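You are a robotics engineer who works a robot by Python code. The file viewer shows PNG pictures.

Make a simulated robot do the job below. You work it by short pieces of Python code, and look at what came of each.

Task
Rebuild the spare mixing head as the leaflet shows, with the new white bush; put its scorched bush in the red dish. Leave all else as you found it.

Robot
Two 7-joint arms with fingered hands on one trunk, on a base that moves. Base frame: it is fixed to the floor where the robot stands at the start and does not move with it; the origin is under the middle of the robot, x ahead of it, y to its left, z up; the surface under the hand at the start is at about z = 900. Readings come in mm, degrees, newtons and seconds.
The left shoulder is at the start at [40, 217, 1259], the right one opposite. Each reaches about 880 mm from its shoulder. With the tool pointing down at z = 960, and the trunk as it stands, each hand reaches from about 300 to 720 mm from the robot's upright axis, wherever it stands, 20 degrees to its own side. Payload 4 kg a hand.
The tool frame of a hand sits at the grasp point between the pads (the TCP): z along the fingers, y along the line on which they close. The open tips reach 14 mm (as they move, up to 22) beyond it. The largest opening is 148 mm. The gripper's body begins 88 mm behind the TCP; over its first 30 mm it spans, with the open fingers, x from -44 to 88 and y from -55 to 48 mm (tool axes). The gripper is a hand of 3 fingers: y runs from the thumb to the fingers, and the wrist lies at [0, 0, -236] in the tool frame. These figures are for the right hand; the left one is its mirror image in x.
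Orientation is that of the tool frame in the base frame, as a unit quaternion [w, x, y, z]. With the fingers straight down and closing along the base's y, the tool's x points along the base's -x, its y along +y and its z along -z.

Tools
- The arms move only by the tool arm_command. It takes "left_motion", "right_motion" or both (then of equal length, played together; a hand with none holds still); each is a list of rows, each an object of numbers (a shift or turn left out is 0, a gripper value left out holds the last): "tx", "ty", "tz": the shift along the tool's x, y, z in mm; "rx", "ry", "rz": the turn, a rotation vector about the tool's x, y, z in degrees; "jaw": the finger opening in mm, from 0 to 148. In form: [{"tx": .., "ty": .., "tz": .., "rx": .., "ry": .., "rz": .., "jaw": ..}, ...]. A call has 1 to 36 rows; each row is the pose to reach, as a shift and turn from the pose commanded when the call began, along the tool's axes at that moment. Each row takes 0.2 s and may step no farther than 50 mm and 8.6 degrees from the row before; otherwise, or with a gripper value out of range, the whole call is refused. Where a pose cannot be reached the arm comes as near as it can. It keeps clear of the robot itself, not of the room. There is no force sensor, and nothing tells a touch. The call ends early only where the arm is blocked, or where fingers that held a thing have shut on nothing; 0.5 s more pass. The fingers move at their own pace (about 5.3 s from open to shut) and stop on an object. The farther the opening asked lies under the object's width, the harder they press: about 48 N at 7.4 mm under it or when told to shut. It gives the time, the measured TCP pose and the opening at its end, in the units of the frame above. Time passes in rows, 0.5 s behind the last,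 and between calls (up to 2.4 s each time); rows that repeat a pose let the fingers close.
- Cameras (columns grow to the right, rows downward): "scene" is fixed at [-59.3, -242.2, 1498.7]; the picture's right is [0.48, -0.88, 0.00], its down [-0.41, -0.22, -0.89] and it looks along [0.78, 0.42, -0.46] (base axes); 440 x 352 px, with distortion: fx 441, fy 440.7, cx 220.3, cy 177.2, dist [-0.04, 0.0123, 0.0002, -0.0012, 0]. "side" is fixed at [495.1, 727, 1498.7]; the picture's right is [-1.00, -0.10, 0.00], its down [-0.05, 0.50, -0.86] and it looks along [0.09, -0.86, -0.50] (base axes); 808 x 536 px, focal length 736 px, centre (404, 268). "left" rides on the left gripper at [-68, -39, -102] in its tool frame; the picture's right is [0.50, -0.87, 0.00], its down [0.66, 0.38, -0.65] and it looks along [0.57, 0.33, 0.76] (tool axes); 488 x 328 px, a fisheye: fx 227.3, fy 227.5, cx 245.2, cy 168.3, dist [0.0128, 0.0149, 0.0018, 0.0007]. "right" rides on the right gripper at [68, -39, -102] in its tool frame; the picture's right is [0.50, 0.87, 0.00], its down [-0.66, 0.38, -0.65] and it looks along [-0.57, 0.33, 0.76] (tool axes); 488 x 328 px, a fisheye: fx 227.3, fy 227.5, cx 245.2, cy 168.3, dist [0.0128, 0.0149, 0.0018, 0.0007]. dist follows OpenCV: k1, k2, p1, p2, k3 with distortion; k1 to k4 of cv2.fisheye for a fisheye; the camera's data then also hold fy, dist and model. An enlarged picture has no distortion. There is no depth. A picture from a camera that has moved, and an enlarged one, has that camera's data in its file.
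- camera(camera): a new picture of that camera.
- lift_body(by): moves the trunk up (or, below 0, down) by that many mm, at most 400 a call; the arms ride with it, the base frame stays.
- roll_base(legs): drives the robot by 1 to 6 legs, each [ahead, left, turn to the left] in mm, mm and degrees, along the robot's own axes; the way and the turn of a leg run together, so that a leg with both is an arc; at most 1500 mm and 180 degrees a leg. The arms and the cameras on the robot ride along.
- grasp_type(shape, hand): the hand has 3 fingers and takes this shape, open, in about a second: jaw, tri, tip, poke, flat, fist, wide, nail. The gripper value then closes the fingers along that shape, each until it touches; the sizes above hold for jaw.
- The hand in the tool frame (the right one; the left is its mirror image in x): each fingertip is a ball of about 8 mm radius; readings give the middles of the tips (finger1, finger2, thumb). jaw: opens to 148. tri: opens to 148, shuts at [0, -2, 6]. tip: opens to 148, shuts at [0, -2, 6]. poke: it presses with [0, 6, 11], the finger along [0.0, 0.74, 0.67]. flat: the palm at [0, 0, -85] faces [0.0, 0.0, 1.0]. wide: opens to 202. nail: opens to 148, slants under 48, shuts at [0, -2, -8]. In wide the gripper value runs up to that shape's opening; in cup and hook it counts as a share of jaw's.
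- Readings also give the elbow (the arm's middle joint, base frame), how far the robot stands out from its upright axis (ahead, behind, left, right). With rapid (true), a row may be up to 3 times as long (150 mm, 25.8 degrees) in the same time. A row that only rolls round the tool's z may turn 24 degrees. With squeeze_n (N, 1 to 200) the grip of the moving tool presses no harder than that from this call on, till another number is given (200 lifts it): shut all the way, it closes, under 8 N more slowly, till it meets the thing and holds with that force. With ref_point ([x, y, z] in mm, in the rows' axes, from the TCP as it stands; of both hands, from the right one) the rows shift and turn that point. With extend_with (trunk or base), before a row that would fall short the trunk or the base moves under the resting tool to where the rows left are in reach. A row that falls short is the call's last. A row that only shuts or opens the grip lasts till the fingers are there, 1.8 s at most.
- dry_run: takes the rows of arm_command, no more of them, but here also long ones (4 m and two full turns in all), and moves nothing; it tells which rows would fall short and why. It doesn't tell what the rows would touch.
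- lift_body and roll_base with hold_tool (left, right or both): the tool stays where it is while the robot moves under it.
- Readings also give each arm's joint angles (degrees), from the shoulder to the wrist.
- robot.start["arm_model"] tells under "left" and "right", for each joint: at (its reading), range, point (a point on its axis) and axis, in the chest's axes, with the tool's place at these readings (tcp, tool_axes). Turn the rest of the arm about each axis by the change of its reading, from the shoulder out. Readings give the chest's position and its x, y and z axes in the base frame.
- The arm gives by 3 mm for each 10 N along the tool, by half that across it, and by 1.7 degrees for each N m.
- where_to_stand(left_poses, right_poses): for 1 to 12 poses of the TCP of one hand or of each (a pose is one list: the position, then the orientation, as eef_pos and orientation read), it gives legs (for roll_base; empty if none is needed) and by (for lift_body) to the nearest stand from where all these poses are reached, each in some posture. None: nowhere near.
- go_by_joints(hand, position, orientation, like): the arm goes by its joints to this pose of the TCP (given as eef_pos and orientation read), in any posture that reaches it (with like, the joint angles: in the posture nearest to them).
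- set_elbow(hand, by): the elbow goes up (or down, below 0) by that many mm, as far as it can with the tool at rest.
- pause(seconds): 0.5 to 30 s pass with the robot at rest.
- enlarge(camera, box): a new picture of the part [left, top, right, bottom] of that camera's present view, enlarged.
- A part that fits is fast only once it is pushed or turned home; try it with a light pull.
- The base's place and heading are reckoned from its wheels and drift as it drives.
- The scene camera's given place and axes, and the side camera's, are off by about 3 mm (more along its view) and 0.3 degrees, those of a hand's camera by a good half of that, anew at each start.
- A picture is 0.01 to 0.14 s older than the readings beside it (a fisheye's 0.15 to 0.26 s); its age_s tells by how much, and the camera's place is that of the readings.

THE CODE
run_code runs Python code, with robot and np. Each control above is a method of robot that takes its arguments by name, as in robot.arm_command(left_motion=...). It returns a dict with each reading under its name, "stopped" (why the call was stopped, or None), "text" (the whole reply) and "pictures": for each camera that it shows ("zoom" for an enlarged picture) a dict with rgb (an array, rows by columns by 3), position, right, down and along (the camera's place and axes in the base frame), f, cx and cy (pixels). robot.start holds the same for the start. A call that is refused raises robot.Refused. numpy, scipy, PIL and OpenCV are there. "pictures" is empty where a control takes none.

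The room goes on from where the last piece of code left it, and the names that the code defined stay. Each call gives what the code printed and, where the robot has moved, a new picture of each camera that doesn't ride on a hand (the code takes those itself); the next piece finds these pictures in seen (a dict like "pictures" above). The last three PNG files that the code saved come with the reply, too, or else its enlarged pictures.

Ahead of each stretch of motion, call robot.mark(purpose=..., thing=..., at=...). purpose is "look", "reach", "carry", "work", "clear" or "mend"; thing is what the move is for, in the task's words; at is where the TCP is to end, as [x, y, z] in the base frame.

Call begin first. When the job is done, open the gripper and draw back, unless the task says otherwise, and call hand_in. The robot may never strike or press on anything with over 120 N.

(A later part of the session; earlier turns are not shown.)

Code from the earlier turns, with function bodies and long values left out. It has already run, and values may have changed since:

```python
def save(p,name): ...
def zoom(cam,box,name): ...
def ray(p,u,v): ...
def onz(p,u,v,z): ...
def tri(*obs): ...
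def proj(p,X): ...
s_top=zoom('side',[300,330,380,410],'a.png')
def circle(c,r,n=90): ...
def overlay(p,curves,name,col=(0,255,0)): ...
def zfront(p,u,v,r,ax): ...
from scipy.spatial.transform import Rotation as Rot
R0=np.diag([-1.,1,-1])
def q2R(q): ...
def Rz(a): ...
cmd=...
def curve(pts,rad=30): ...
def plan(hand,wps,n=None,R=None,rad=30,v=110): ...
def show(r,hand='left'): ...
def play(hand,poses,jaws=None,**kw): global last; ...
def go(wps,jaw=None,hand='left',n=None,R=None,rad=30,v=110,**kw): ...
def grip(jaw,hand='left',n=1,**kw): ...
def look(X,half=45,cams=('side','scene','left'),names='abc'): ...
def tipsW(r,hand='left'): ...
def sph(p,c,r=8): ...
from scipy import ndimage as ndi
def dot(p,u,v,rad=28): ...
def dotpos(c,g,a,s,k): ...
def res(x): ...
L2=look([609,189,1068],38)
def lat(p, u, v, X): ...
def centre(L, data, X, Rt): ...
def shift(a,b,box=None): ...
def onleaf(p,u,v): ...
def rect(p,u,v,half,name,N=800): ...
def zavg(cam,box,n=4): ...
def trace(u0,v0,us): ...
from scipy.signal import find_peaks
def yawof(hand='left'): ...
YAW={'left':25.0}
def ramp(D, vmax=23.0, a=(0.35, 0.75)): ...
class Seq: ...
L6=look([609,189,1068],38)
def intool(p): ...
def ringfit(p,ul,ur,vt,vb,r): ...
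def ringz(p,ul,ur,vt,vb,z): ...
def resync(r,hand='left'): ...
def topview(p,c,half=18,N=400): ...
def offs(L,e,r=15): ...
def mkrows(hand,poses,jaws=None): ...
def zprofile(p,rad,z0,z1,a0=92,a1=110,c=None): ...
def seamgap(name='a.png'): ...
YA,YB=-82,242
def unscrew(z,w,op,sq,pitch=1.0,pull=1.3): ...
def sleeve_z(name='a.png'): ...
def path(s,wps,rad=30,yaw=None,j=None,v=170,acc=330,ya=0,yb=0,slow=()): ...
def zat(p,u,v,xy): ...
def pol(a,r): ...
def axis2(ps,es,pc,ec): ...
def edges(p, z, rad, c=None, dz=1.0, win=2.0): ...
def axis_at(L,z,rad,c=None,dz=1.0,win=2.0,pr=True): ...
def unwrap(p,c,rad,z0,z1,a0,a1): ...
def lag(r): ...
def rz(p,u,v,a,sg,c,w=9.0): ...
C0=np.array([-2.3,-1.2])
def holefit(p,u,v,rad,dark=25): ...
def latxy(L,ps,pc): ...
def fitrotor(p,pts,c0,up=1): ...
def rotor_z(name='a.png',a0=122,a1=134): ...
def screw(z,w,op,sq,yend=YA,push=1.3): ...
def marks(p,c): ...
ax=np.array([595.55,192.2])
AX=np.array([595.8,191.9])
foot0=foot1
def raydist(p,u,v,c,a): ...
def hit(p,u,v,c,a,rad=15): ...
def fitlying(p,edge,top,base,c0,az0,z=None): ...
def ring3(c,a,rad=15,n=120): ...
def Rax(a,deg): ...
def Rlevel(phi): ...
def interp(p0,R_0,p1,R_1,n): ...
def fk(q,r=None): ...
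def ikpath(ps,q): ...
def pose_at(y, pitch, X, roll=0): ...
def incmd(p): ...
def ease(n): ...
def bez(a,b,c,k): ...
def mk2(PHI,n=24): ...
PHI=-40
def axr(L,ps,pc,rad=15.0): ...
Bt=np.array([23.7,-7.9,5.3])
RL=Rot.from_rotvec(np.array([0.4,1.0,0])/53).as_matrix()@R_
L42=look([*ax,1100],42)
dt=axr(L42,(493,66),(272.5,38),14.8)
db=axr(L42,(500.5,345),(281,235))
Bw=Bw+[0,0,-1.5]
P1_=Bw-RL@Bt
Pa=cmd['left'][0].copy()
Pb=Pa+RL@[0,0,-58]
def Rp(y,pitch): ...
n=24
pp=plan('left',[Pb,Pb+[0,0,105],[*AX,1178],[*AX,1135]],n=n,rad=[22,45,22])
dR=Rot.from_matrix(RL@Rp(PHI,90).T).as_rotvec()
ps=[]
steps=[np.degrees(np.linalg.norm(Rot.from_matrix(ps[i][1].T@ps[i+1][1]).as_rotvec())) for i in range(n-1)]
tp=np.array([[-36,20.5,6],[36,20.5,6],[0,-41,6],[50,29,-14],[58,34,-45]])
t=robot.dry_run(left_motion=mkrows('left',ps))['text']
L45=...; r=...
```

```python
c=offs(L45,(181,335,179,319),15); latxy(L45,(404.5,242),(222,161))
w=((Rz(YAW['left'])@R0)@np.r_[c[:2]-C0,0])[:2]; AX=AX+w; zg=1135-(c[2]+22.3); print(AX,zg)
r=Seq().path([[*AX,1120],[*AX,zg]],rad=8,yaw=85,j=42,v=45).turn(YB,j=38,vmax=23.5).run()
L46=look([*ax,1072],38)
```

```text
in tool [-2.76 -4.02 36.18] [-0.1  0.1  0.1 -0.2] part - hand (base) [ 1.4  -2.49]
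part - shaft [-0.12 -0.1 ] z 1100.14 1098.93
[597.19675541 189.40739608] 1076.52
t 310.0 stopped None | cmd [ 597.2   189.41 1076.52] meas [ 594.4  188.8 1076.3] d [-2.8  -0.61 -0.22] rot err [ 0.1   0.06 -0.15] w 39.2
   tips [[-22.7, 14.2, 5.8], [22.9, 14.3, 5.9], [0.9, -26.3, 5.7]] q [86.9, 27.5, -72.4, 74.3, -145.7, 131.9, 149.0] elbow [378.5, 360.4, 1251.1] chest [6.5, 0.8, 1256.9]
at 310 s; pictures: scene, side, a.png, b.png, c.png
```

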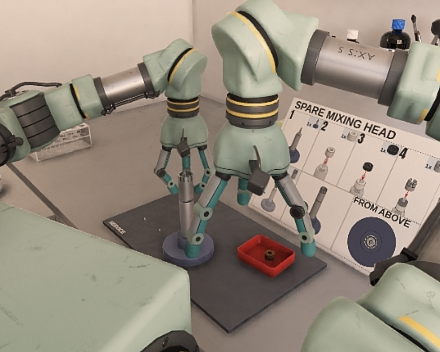

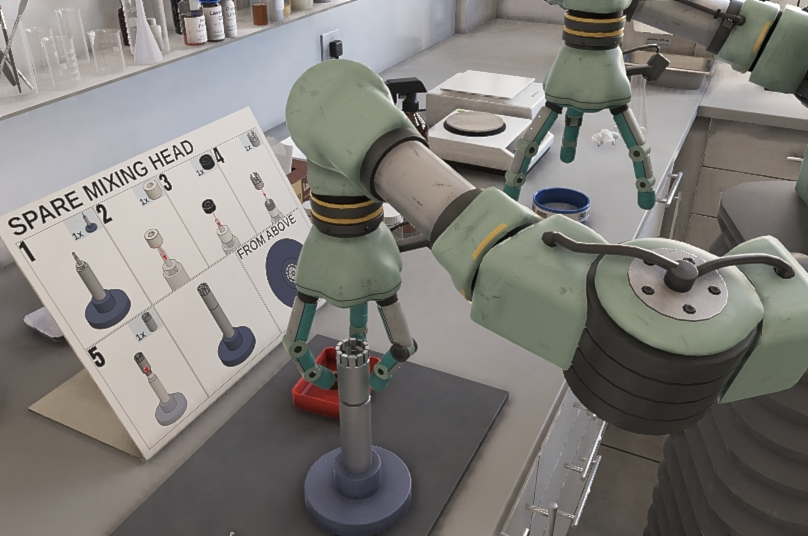

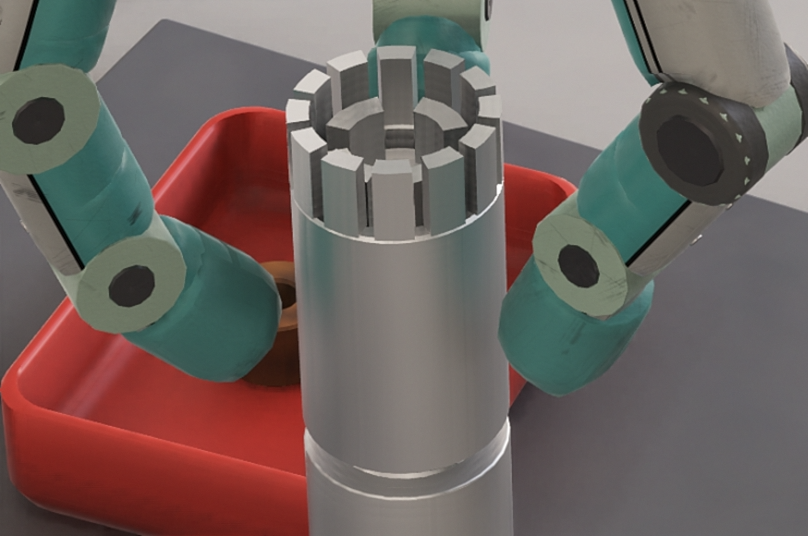

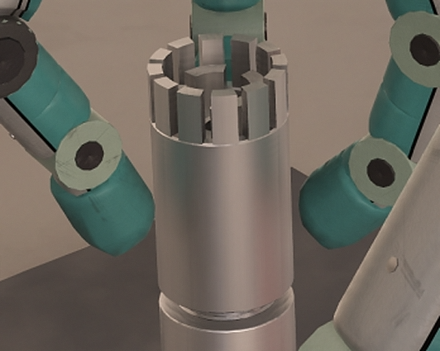

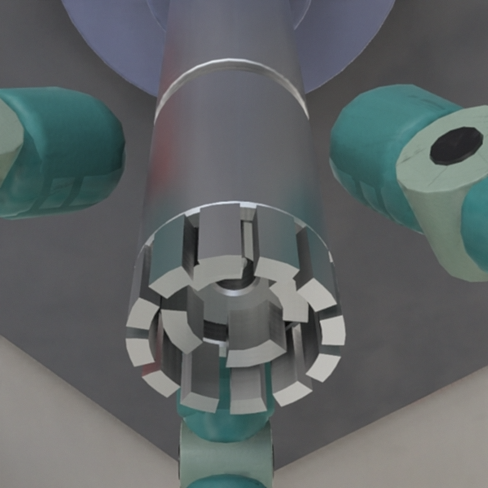

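```python
c=offs(L46,(125,345.5,254,415),15); w=((Rz(YAW['left'])@R0)@np.r_[c[:2]-C0,0])[:2]; AX=AX+w; print(AX)
def sleeve_rise(name='a.png',a0=112,a1=138,p=None,c=None):
    if p is None: p=zoom('side',[312,328,398,414],name)
    zs,v=zprofile(p,15,1082,1094,a0,a1,c=c); v=ndi.gaussian_filter1d(v,2); h=v-ndi.gaussian_filter1d(v,12); pk=find_peaks(h,height=4)[0]
    z2,v2=zprofile(p,15,1041,1044,a0,a1,c=c); g=ndi.gaussian_filter1d(v2,2,order=1)
    return (round(float(zs[pk[0]]),2) if len(pk) else None),round(float(z2[g.argmax()]),2)
print('orig',sleeve_rise(p=s_top,c=np.array([609.25,189.2])),sleeve_rise(p=L6['side'],c=np.array([609.75,189.05])),'now',sleeve_rise())
robot.mark(purpose='work',thing='slotted outer sleeve of the mixing head (screw on)',at=[*AX,1071])
zg=1076.5
r=Seq().move([*AX,zg],1).hold(23).hold(23).turn(YB-26,p=[*AX,zg-1.8],vmax=8.4).run(squeeze_n=13); print('lag',lag(r),sleeve_rise(a0=70,a1=100))
if abs(lag(r))<7 and not r['stopped']:
    r=Seq().turn(YA,p=[*AX,zg-2.7],vmax=21).run(); print('lag',lag(r),sleeve_rise())
L47=look([*ax,1072],38)
```

```text
in tool [ -2.03  -2.62 -23.55] [-0.3  0.3  0.3 -0.4] part - hand (base) [-1.13  0.91]
[596.06972715 190.31244154]
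orig (1084.65, 1042.65) (1084.65, 1042.6) now (1088.75, 1042.9)
t 312.3 stopped None | cmd [ 596.07  190.31 1074.7 ] meas [ 593.6  191.3 1076.3] d [-2.47  0.99  1.6 ] rot err [-0.   -0.36  0.11] w 29.1
   tips [[-17.1, 9.7, 4.6], [18.4, 9.0, 4.3], [-0.1, -19.5, 4.8]] q [88.9, 28.5, -76.6, 75.0, -140.1, 127.3, 126.7] elbow [377.4, 364.9, 1260.0] chest [6.5, 0.4, 1256.9]
lag -1.1 (1088.6, 1042.65)
t 315.9 stopped None | cmd [ 596.07  190.31 1073.8 ] meas [ 594.4  190.1 1074.8] d [-1.67 -0.21  1.  ] rot err [-0.15 -0.17 -0.13] w 30.1
   tips [[-18.4, 10.2, 5.1], [16.7, 9.9, 5.7], [0.5, -20.1, 4.6]] q [106.3, 27.4, -110.1, 74.6, -102.9, 98.3, -158.7] elbow [367.1, 360.9, 1344.5] chest [6.4, 1.0, 1256.9]
lag -0.5 (1087.85, 1042.75)
at 316 s; pictures: scene, side, a.png, b.png, c.png
```

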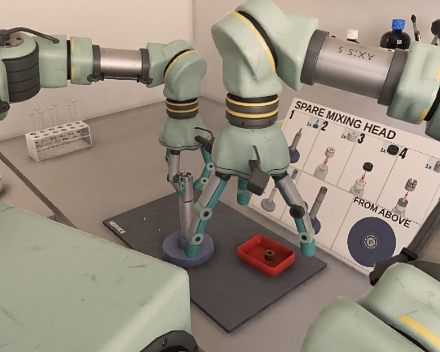

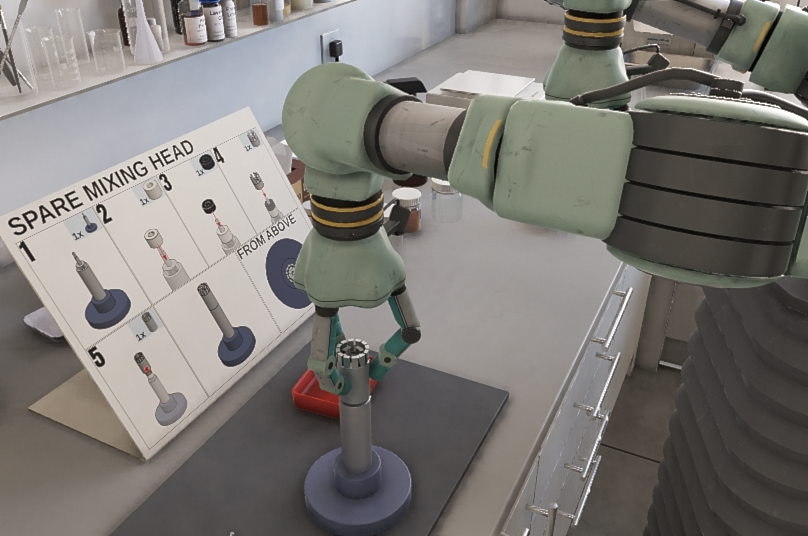

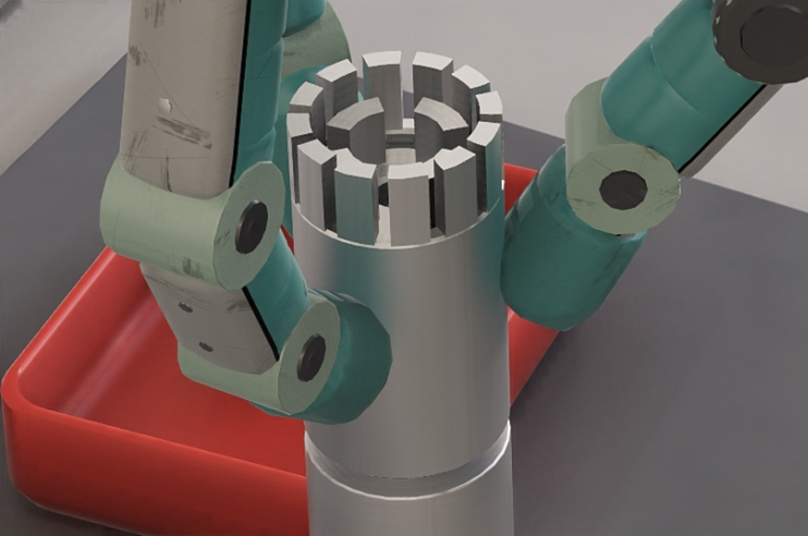

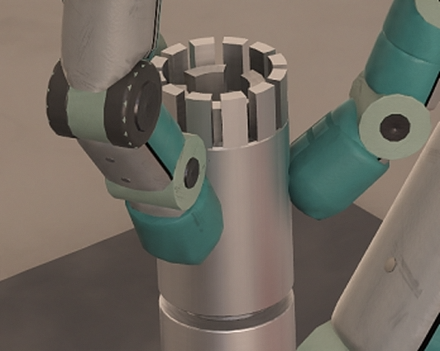

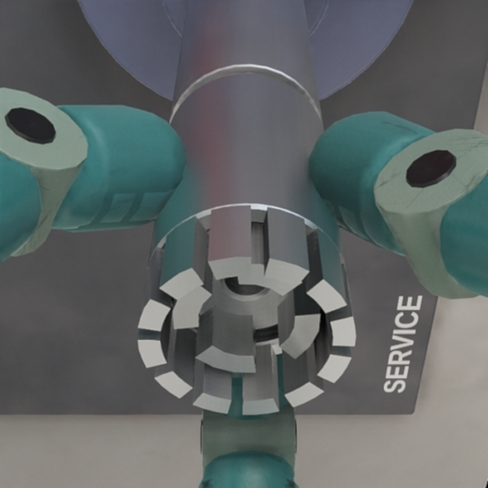

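```python
zz=1087.85
for k in range(3):
    r=screw(zz-12.3,23,37,13); zn,_=sleeve_rise('abc'[k]+'.png'); print('ring',zn,_,'lag',lag(r))
    bad=r['stopped'] or zn is None or abs(zz-zn-0.9)>0.3 or abs(lag(r))>6; zz=zn
    if bad: break
```

```text
t 324.8 stopped None | cmd [ 596.07  190.31 1073.35] meas [ 594.2  190.2 1074.5] d [-1.87 -0.11  1.15] rot err [-0.15 -0.17 -0.13] w 28.9
   tips [[-16.6, 9.5, 5.0], [16.7, 9.9, 5.7], [-0.4, -20.2, 4.8]] q [106.1, 27.5, -109.8, 74.8, -103.3, 98.3, -158.5] elbow [365.8, 359.0, 1342.6] chest [6.6, 1.4, 1257.9]
ring 1086.95 1042.75 lag 0.7
t 333.5 stopped None | cmd [ 596.07  190.31 1072.45] meas [ 594.1  190.8 1072.6] d [-1.97  0.49  0.15] rot err [-0.23 -0.26  0.03] w 28.8
   tips [[-16.6, 9.5, 5.0], [18.2, 9.7, 5.0], [-0.4, -20.2, 4.8]] q [106.4, 27.6, -110.6, 74.8, -102.3, 97.6, -158.3] elbow [367.1, 360.0, 1345.1] chest [6.4, 0.2, 1257.2]
ring 1086.05 1042.7 lag 0.3
t 342.4 stopped None | cmd [ 596.07  190.31 1071.55] meas [ 592.9  189.2 1071.4] d [-3.17 -1.11 -0.15] rot err [-0.14 -0.33  0.19] w 30.1
   tips [[-16.6, 9.5, 5.0], [18.2, 9.7, 5.0], [-0.4, -19.5, 3.7]] q [106.2, 27.5, -110.5, 75.0, -102.6, 97.4, -157.9] elbow [367.0, 360.5, 1341.2] chest [6.8, 0.7, 1257.5]
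ring 1085.15 1042.65 lag 0.3
at 342 s; pictures: scene, side, a.png, b.png, c.png
```

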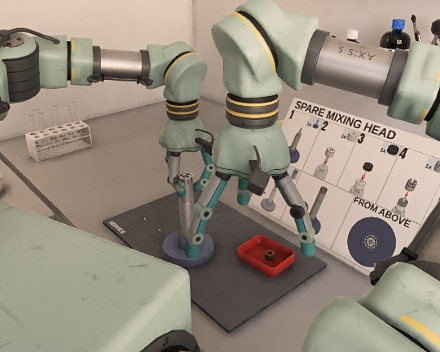

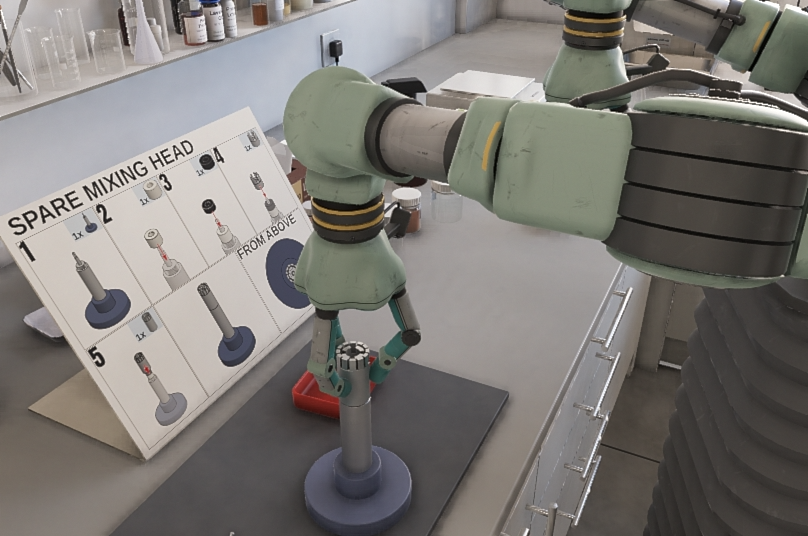

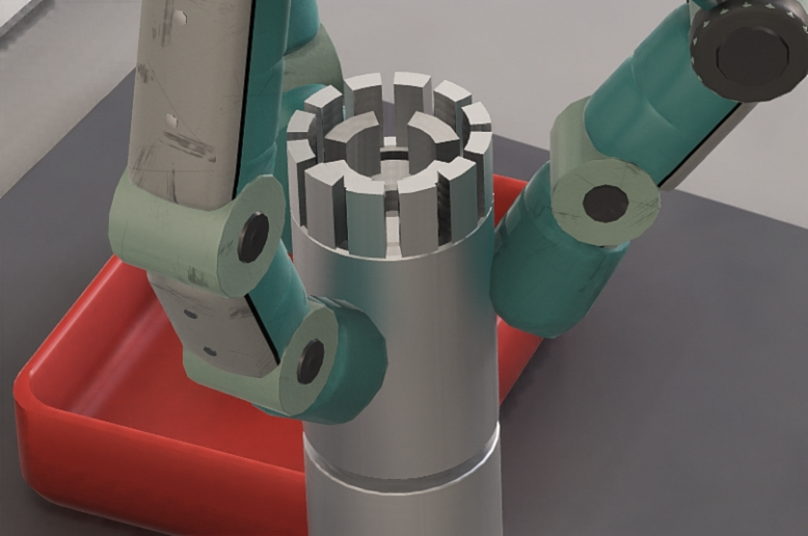

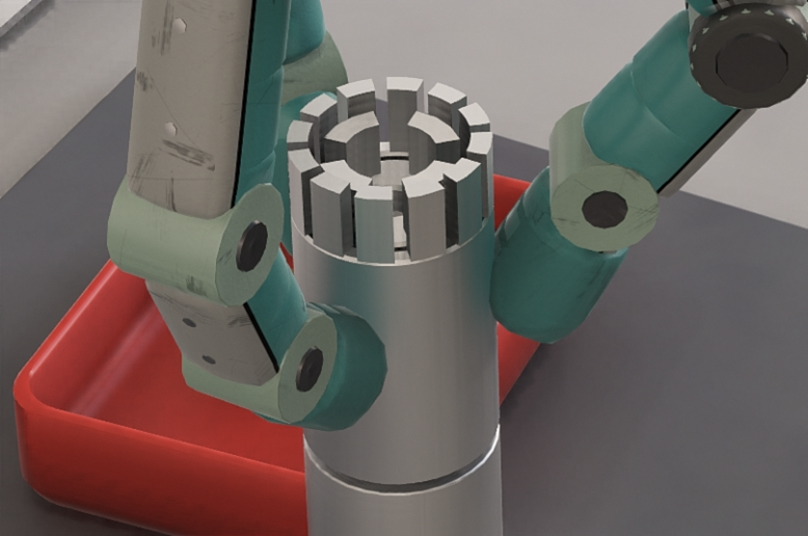

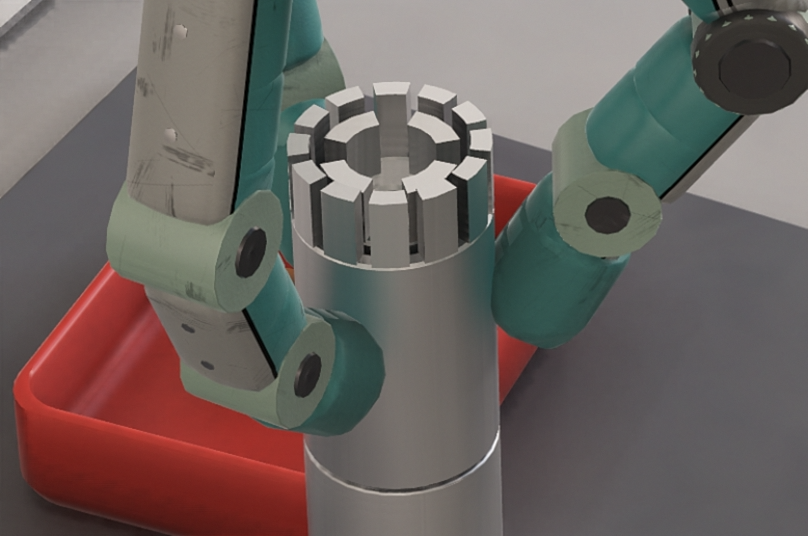

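```python
r=Seq().hold(37).turn(160,p=[*AX,1072.6],vmax=23.5).hold(23).turn(8,p=[*AX,1070.6],vmax=20).run(squeeze_n=22); print('lag',lag(r),sleeve_rise('a.png',70,100))
k=0
while abs(lag(r))<10 and k<3 and not r['stopped']:
    r=Seq().turn(YAW['left']-11,vmax=7).run(); print('yaw',YAW['left'],'lag',lag(r),sleeve_rise('bcd'[k]+'.png',70,100)); k+=1
```

```text
t 349.1 stopped None | cmd [ 596.07  190.31 1070.6 ] meas [ 596.8  190.9 1071.5] d [0.73 0.59 0.9 ] rot err [-0.21 -0.24  0.15] w 28.3
   tips [[-14.5, 12.0, 4.6], [19.8, 7.8, 4.9], [-0.1, -20.0, 5.2]] q [103.3, 28.2, -105.0, 74.4, -108.2, 101.8, -69.3] elbow [369.8, 365.3, 1324.4] chest [7.1, 1.5, 1258.7]
lag -7.0 (1084.8, 1042.7)
t 350.1 stopped None | cmd [ 596.07  190.31 1070.6 ] meas [ 593.4  191.3 1070.9] d [-2.67  0.99  0.3 ] rot err [-0.01 -0.46  0.14] w 27.8
   tips [[-15.8, 11.7, 4.9], [17.3, 6.2, 4.5], [-0.1, -20.0, 5.2]] q [103.7, 28.3, -105.8, 75.1, -107.6, 100.9, -79.6] elbow [368.1, 365.9, 1328.1] chest [4.8, 0.8, 1257.4]
yaw -3.0 lag -9.4 (1084.75, 1042.7)
t 351.0 stopped None | cmd [ 596.07  190.31 1070.6 ] meas [ 593.2  191.5 1070.8] d [-2.87  1.19  0.2 ] rot err [-0.28 -0.43  0.67] w 28.7
   tips [[-15.8, 11.7, 4.9], [16.4, 7.7, 4.0], [-0.1, -20.0, 5.2]] q [104.1, 28.3, -106.6, 75.2, -106.7, 100.3, -89.9] elbow [366.0, 364.5, 1329.1] chest [5.2, 0.8, 1257.4]
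yaw -14.0 lag -7.1 (1084.75, 1042.7)
t 352.0 stopped None | cmd [ 596.07  190.31 1070.6 ] meas [ 589.8  188.7 1071.9] d [-6.27 -1.61  1.3 ] rot err [0.14 0.09 0.18] w 25.4
   tips [[-10.6, -13.9, -4.0], [9.2, 17.8, 2.8], [-1.1, -11.1, 0.7]] q [104.0, 27.8, -106.4, 74.7, -107.0, 101.4, -101.8] elbow [365.5, 361.8, 1329.9] chest [3.8, 0.2, 1255.9]
yaw -25.0 lag 58.0 (1085.85, 1041.95)
at 352 s; pictures: scene, side, b.png, c.png, d.png
```

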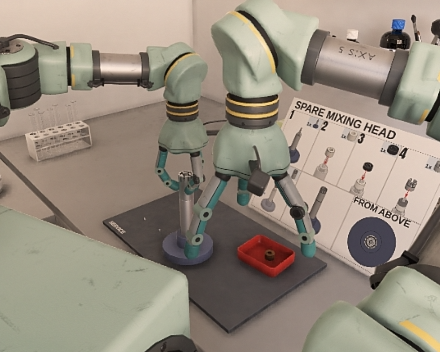

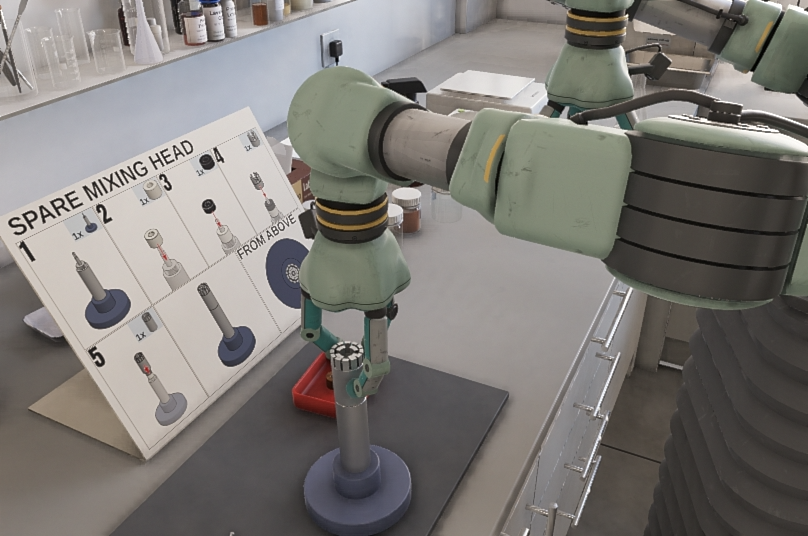

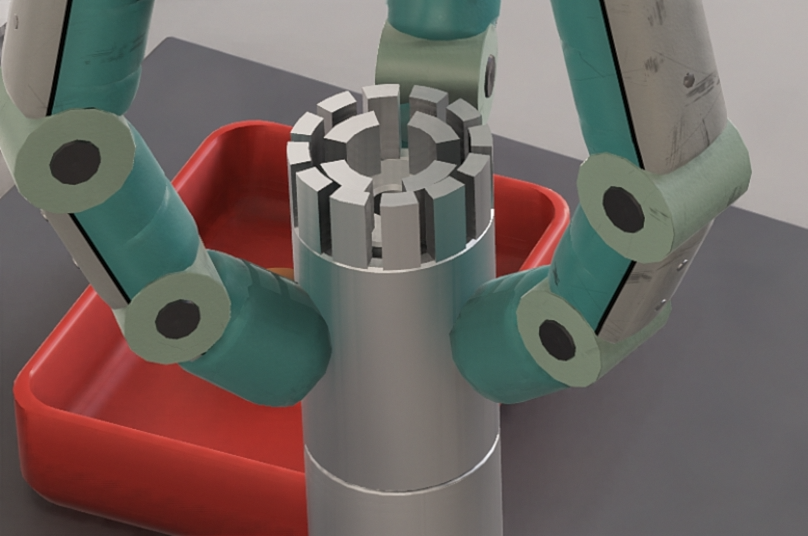

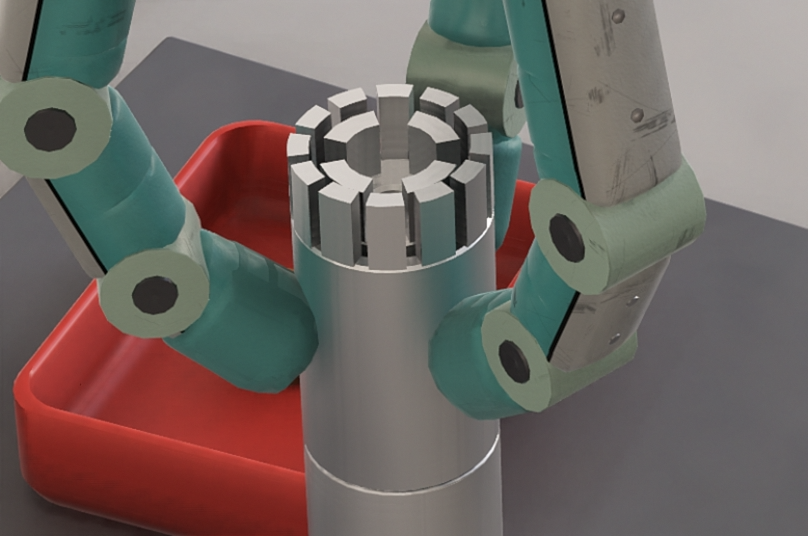

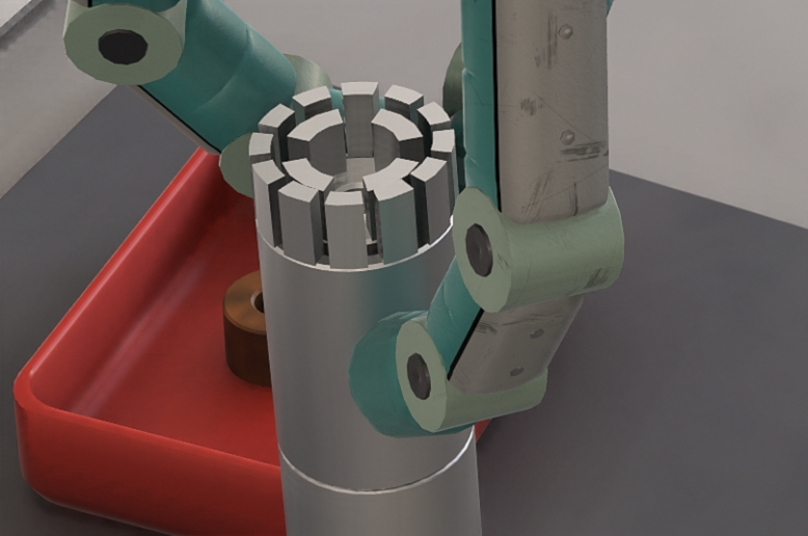

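```python
robot.mark(purpose='mend',thing='slotted outer sleeve (a finger slid round it)',at=[AX[0],AX[1]-5,1071])
r=Seq().move([AX[0],AX[1]-5,1071],6,j=52).hold(52,2).run()
L48=look([*ax,1068],38)
foot1=robot.enlarge(camera='side',box=[295,435,420,536])['pictures']['zoom']; print('foot shift px',shift(foot0,foot1,[150,100,650,515]))
```

```text
t 354.5 stopped None | cmd [ 596.07  185.31 1071.  ] meas [ 594.4  187.2 1072. ] d [-1.67  1.89  1.  ] rot err [ 0.17 -0.27  0.04] w 52.1
   tips [[-30.3, 16.5, 5.8], [29.6, 16.7, 6.2], [-0.2, -34.7, 6.5]] q [104.1, 27.4, -106.2, 74.6, -107.1, 101.1, -101.5] elbow [369.5, 357.0, 1330.0] chest [6.3, 0.7, 1255.5]
foot shift px (-0.64, 3.32, 0.995)
at 355 s; pictures: scene, side, a.png, b.png, c.png
```

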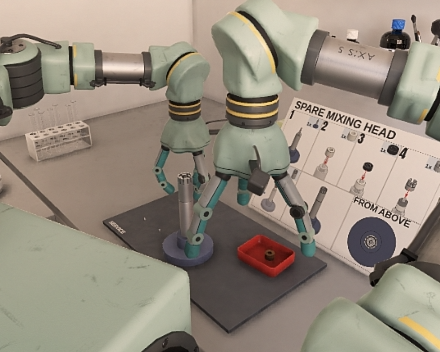

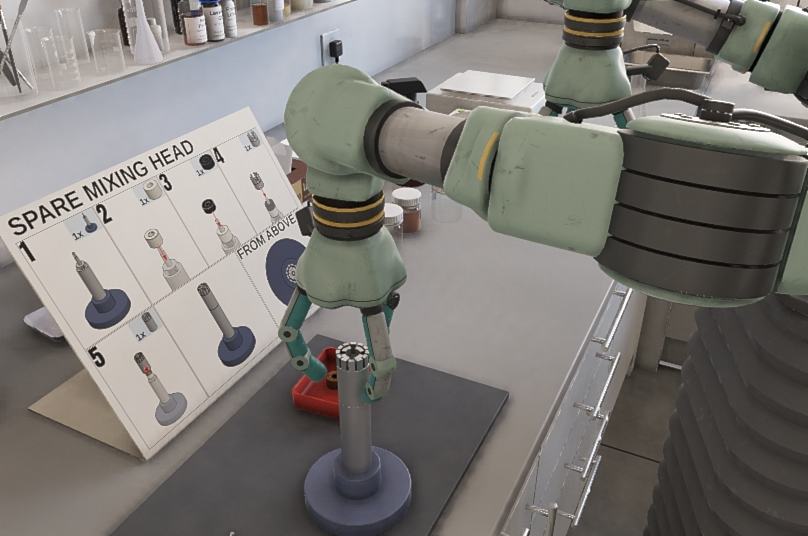

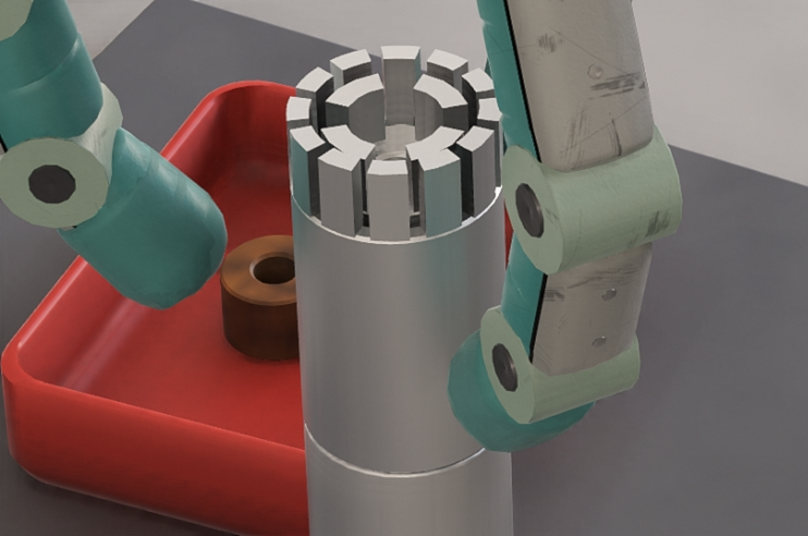

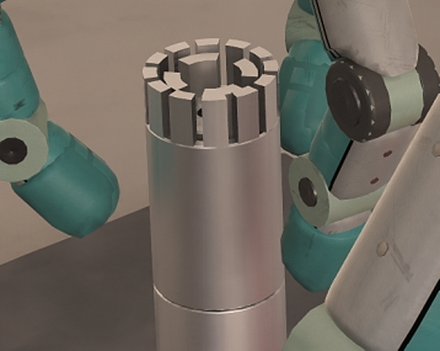

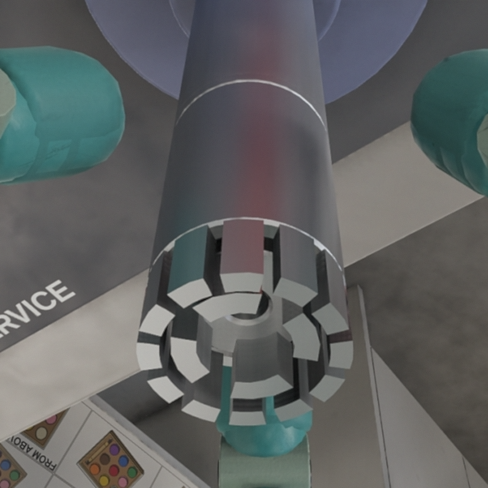

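```python
axn=axis2(L48['side'],(300,298.5,506.5),L48['scene'],(200,149,283)); axn=axis_at(L48,1038,15,c=axn,win=0.8); ax=axn.copy()
print(sleeve_rise(p=L48['side'],a0=70,a1=110),'orig',sleeve_rise(p=L2['side'],a0=70,a1=110,c=np.array([609.25,189.2])))
c=offs(L48,(136,354,272,425),15); w=((Rz(YAW['left'])@R0)@np.r_[c[:2]-C0,0])[:2]; print(cmd['left'][0][:2]+w)
def phase(p,c=None,z=1095.8):
    c=ax if c is None else c; an=np.radians(np.arange(0,360,0.5)); out=[]
    for rad,m,zz_ in ((13.4,12,z+0.3),(8.6,4,z-0.6)):
        uv=proj(p,np.stack([c[0]+rad*np.cos(an),c[1]+rad*np.sin(an),0*an+zz_],1)); v=ndi.map_coordinates(p['rgb'].astype(float).mean(2),[uv[:,1],uv[:,0]],order=1)
        out.append(round(float(np.degrees(np.angle(((v-v.mean())*np.exp(1j*m*an)).sum()))/m),1))
    return out
print(phase(L48['side']))
```

```text
z 1038 axis [595.25 193.02] dia 30.84 30.06
(1084.75, 1042.75) orig (1084.7, 1042.65)
in tool [ -0.57   2.94 -24.37] [ 0.1 -0.1 -0.2  0.2] part - hand (base) [0.18 4.48]
[596.25145428 189.79568538]
[5.4, -40.9]
at 355 s; pictures: none, as the robot has not moved
```

```python
AX=np.array([596.2,190.5]); ax=np.array([595.6,193.1])
robot.mark(purpose='work',thing='slotted outer sleeve of the mixing head (check that it is fast)',at=[*AX,1072])
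BX=[312,328,398,414]; q0_=robot.enlarge(camera='side',box=BX)['pictures']['zoom']; print('before',phase(q0_))
r=Seq().path([[*AX,1071.5]],yaw=-4,j=36).hold(36).hold(23).hold(23).turn(8,p=[*AX,1073],vmax=7).run(squeeze_n=15)
q1_=zoom('side',BX,'a.png'); print('lag',lag(r),phase(q1_),sleeve_rise(p=q1_,a0=70,a1=110))
r=Seq().turn(-14,p=[*AX,1070.5],vmax=8.4).run()
q2_=zoom('side',BX,'b.png'); print('lag',lag(r),phase(q2_),sleeve_rise(p=q2_,a0=70,a1=110))
```

```text
before [5.6, -41.2]
t 357.7 stopped None | cmd [ 596.2  190.5 1073. ] meas [ 595.   191.3 1071.8] d [-1.2  0.8 -1.2] rot err [-0.34 -0.02 -0.43] w 30.3
   tips [[-18.0, 8.4, 4.2], [16.1, 12.2, 5.1], [0.4, -19.7, 4.1]] q [103.1, 28.3, -104.1, 74.4, -108.9, 102.8, -70.3] elbow [368.8, 365.5, 1324.4] chest [6.3, 1.0, 1255.5]
lag 6.4 [5.6, -41.4] (1084.85, 1042.8)
t 359.0 stopped None | cmd [ 596.2  190.5 1070.5] meas [ 595.4  191.  1071.4] d [-0.8  0.5  0.9] rot err [-0.37 -0.19  0.11] w 30.3
   tips [[-14.5, 13.4, 4.1], [18.1, 7.1, 4.1], [0.4, -19.7, 4.1]] q [103.9, 28.2, -105.8, 74.6, -107.2, 101.3, -91.2] elbow [366.0, 361.6, 1330.6] chest [6.8, 1.0, 1255.5]
lag -10.9 [5.3, -41.3] (1084.85, 1042.8)
at 359 s; pictures: scene, side, a.png, b.png
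```

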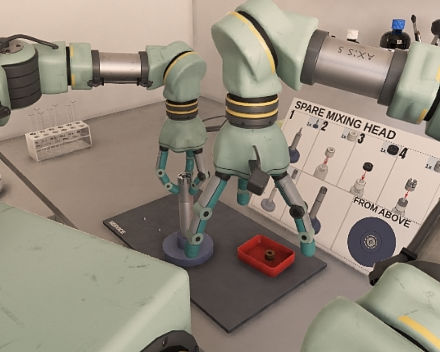

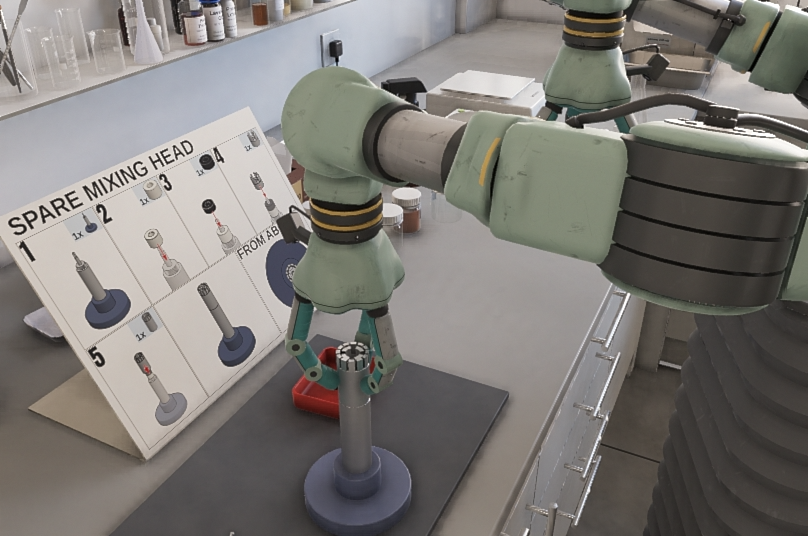

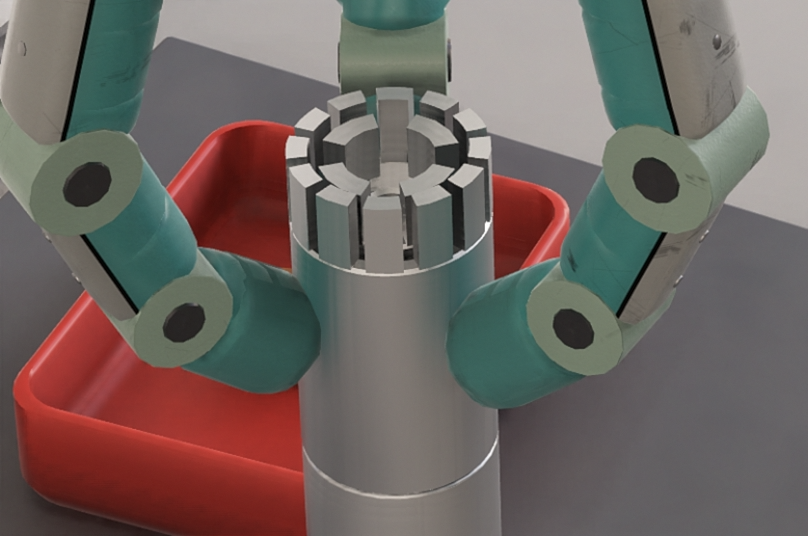

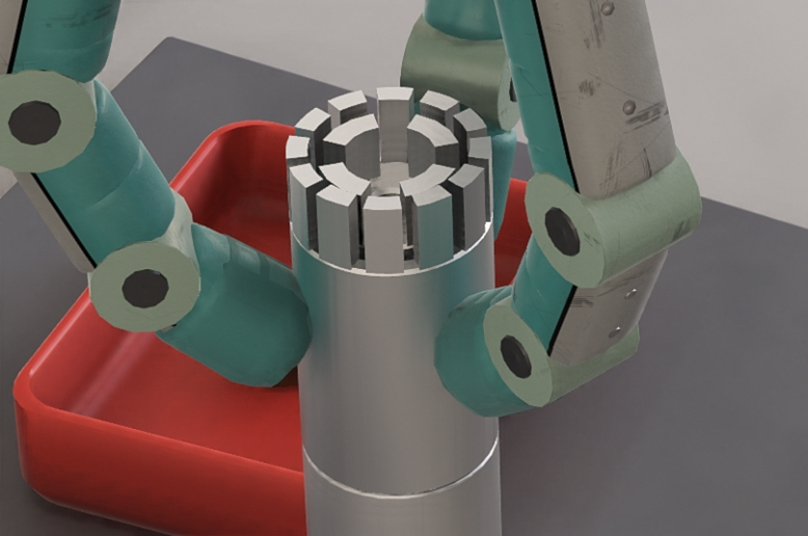

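```python
robot.mark(purpose='clear',thing='mixing head',at=[470,215,1225])
r=Seq().hold(45).hold(45).path([[*AX,1190],[470,215,1225]],rad=50,yaw=0,j=148,slow=[(0,40,70)]).run()
try:
    print(r['text'][:800])
except Exception as e:
    print(r)
look([*ax,1000],130,cams=('side','scene'))
```

```text
t 363.1 stopped None | cmd [ 470.  215. 1225.] meas [ 466.4  217.4 1225.7] d [-3.6  2.4  0.7] rot err [0.   0.   0.11] w 146.7
   tips [[-70.6, 41.6, 6.0], [70.7, 41.5, 5.7], [0.0, -81.4, 5.6]] q [124.9, 40.6, -103.2, 99.0, -102.6, 117.9, -72.8] elbow [288.3, 431.3, 1422.5] chest [5.9, 1.0, 1255.5]
t: 363.1
left_eef_pos: [466.4, 217.4, 1225.7]
left_orientation: [0.0, -0.001, 1.0, 0.0]
left_grip_width: 146.7
left_shape: jaw
left_fingertips: [[-70.6, 41.6, 6.0], [70.7, 41.5, 5.7], [0.0, -81.4, 5.6]]
left_joint angles: [124.9, 40.6, -103.2, 99.0, -102.6, 117.9, -72.8]
left_elbow: [288.3, 431.3, 1422.5]
right_eef_pos: [379.4, -45.1, 1173.0]
right_orientation: [-0.001, 0.001, 1.0, 0.0]
right_grip_width: 147.8
right_shape: jaw
right_fingertips: [[70.8, 40.8, 5.7], [-71.0, 41.5, 6.2], [-0.1, -82.2, 6.2]]
right_joint angles: [105.3, 21.0, -78.4, 114.4, -112.4, 123.1, 143.8]
right_elbow: [377.2, -323.0, 1356.6]
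left joints allow a turn about the tool's z of: [100.0, -270.0]
trunk travel left (down, up): [-428.0, 77.0]
robot x, y, heading: [-1.4, -0.9, -0.1]
stands out: [561.0, 276.0, 506.0, 3
at 363 s; pictures: scene, side, a.png, b.png
```

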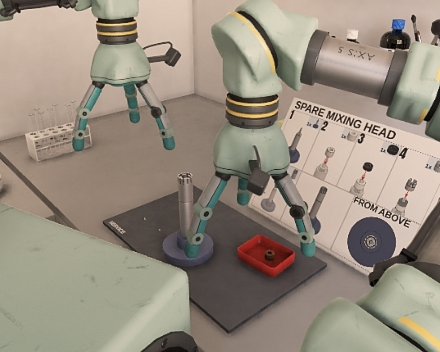

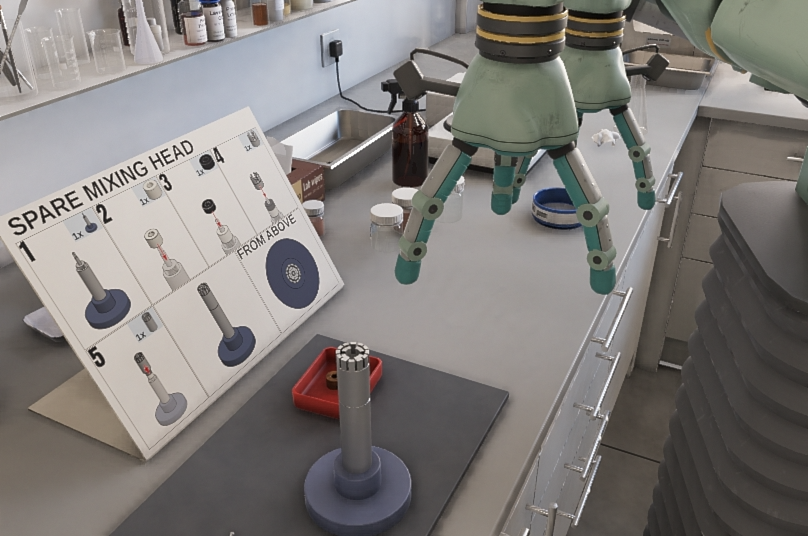

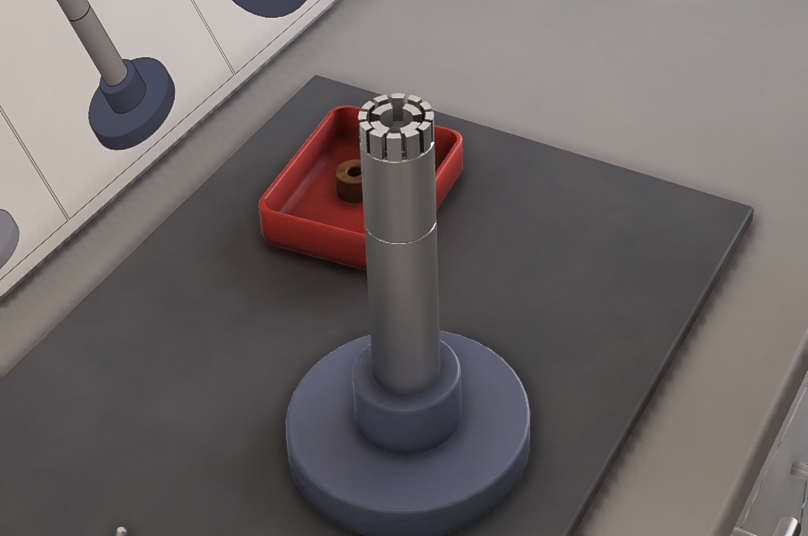

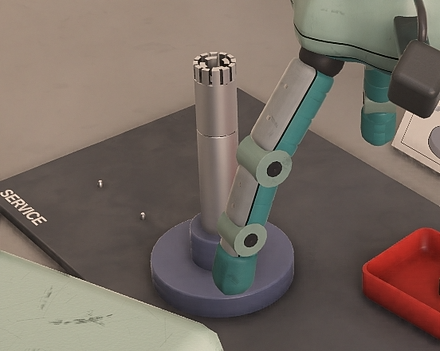

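```python
from PIL import Image
for cam,box,n in [('scene',[125,200,185,248],'a.png'),('side',[0,100,380,470],'b.png')]:
    p=robot.enlarge(camera=cam,box=box)['pictures']['zoom']
    Image.fromarray(p['rgb']).save(n)
p=robot.camera(camera='left')['pictures']['left']
Image.fromarray(p['rgb']).resize((976,656)).save('c.png')
```

```text
at 363 s; pictures: a.png, b.png, c.png
```

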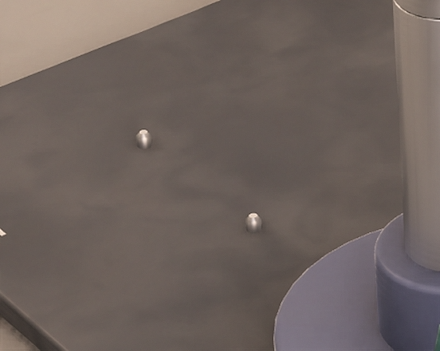

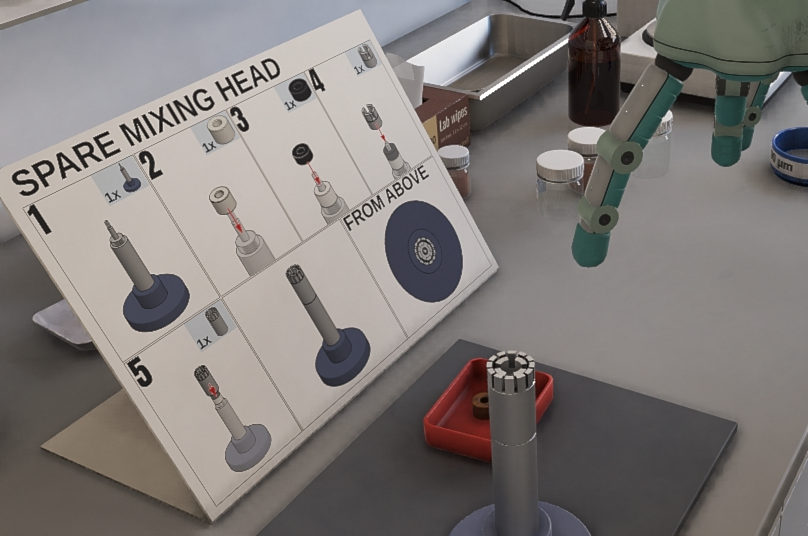

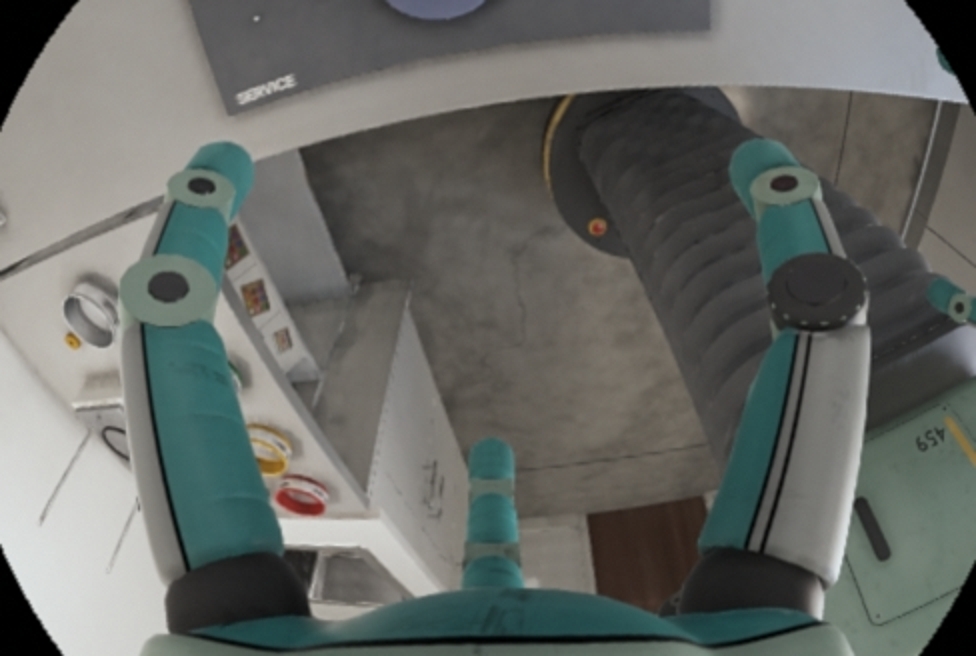

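Request:
hand_in()

```text
Handed in.
```

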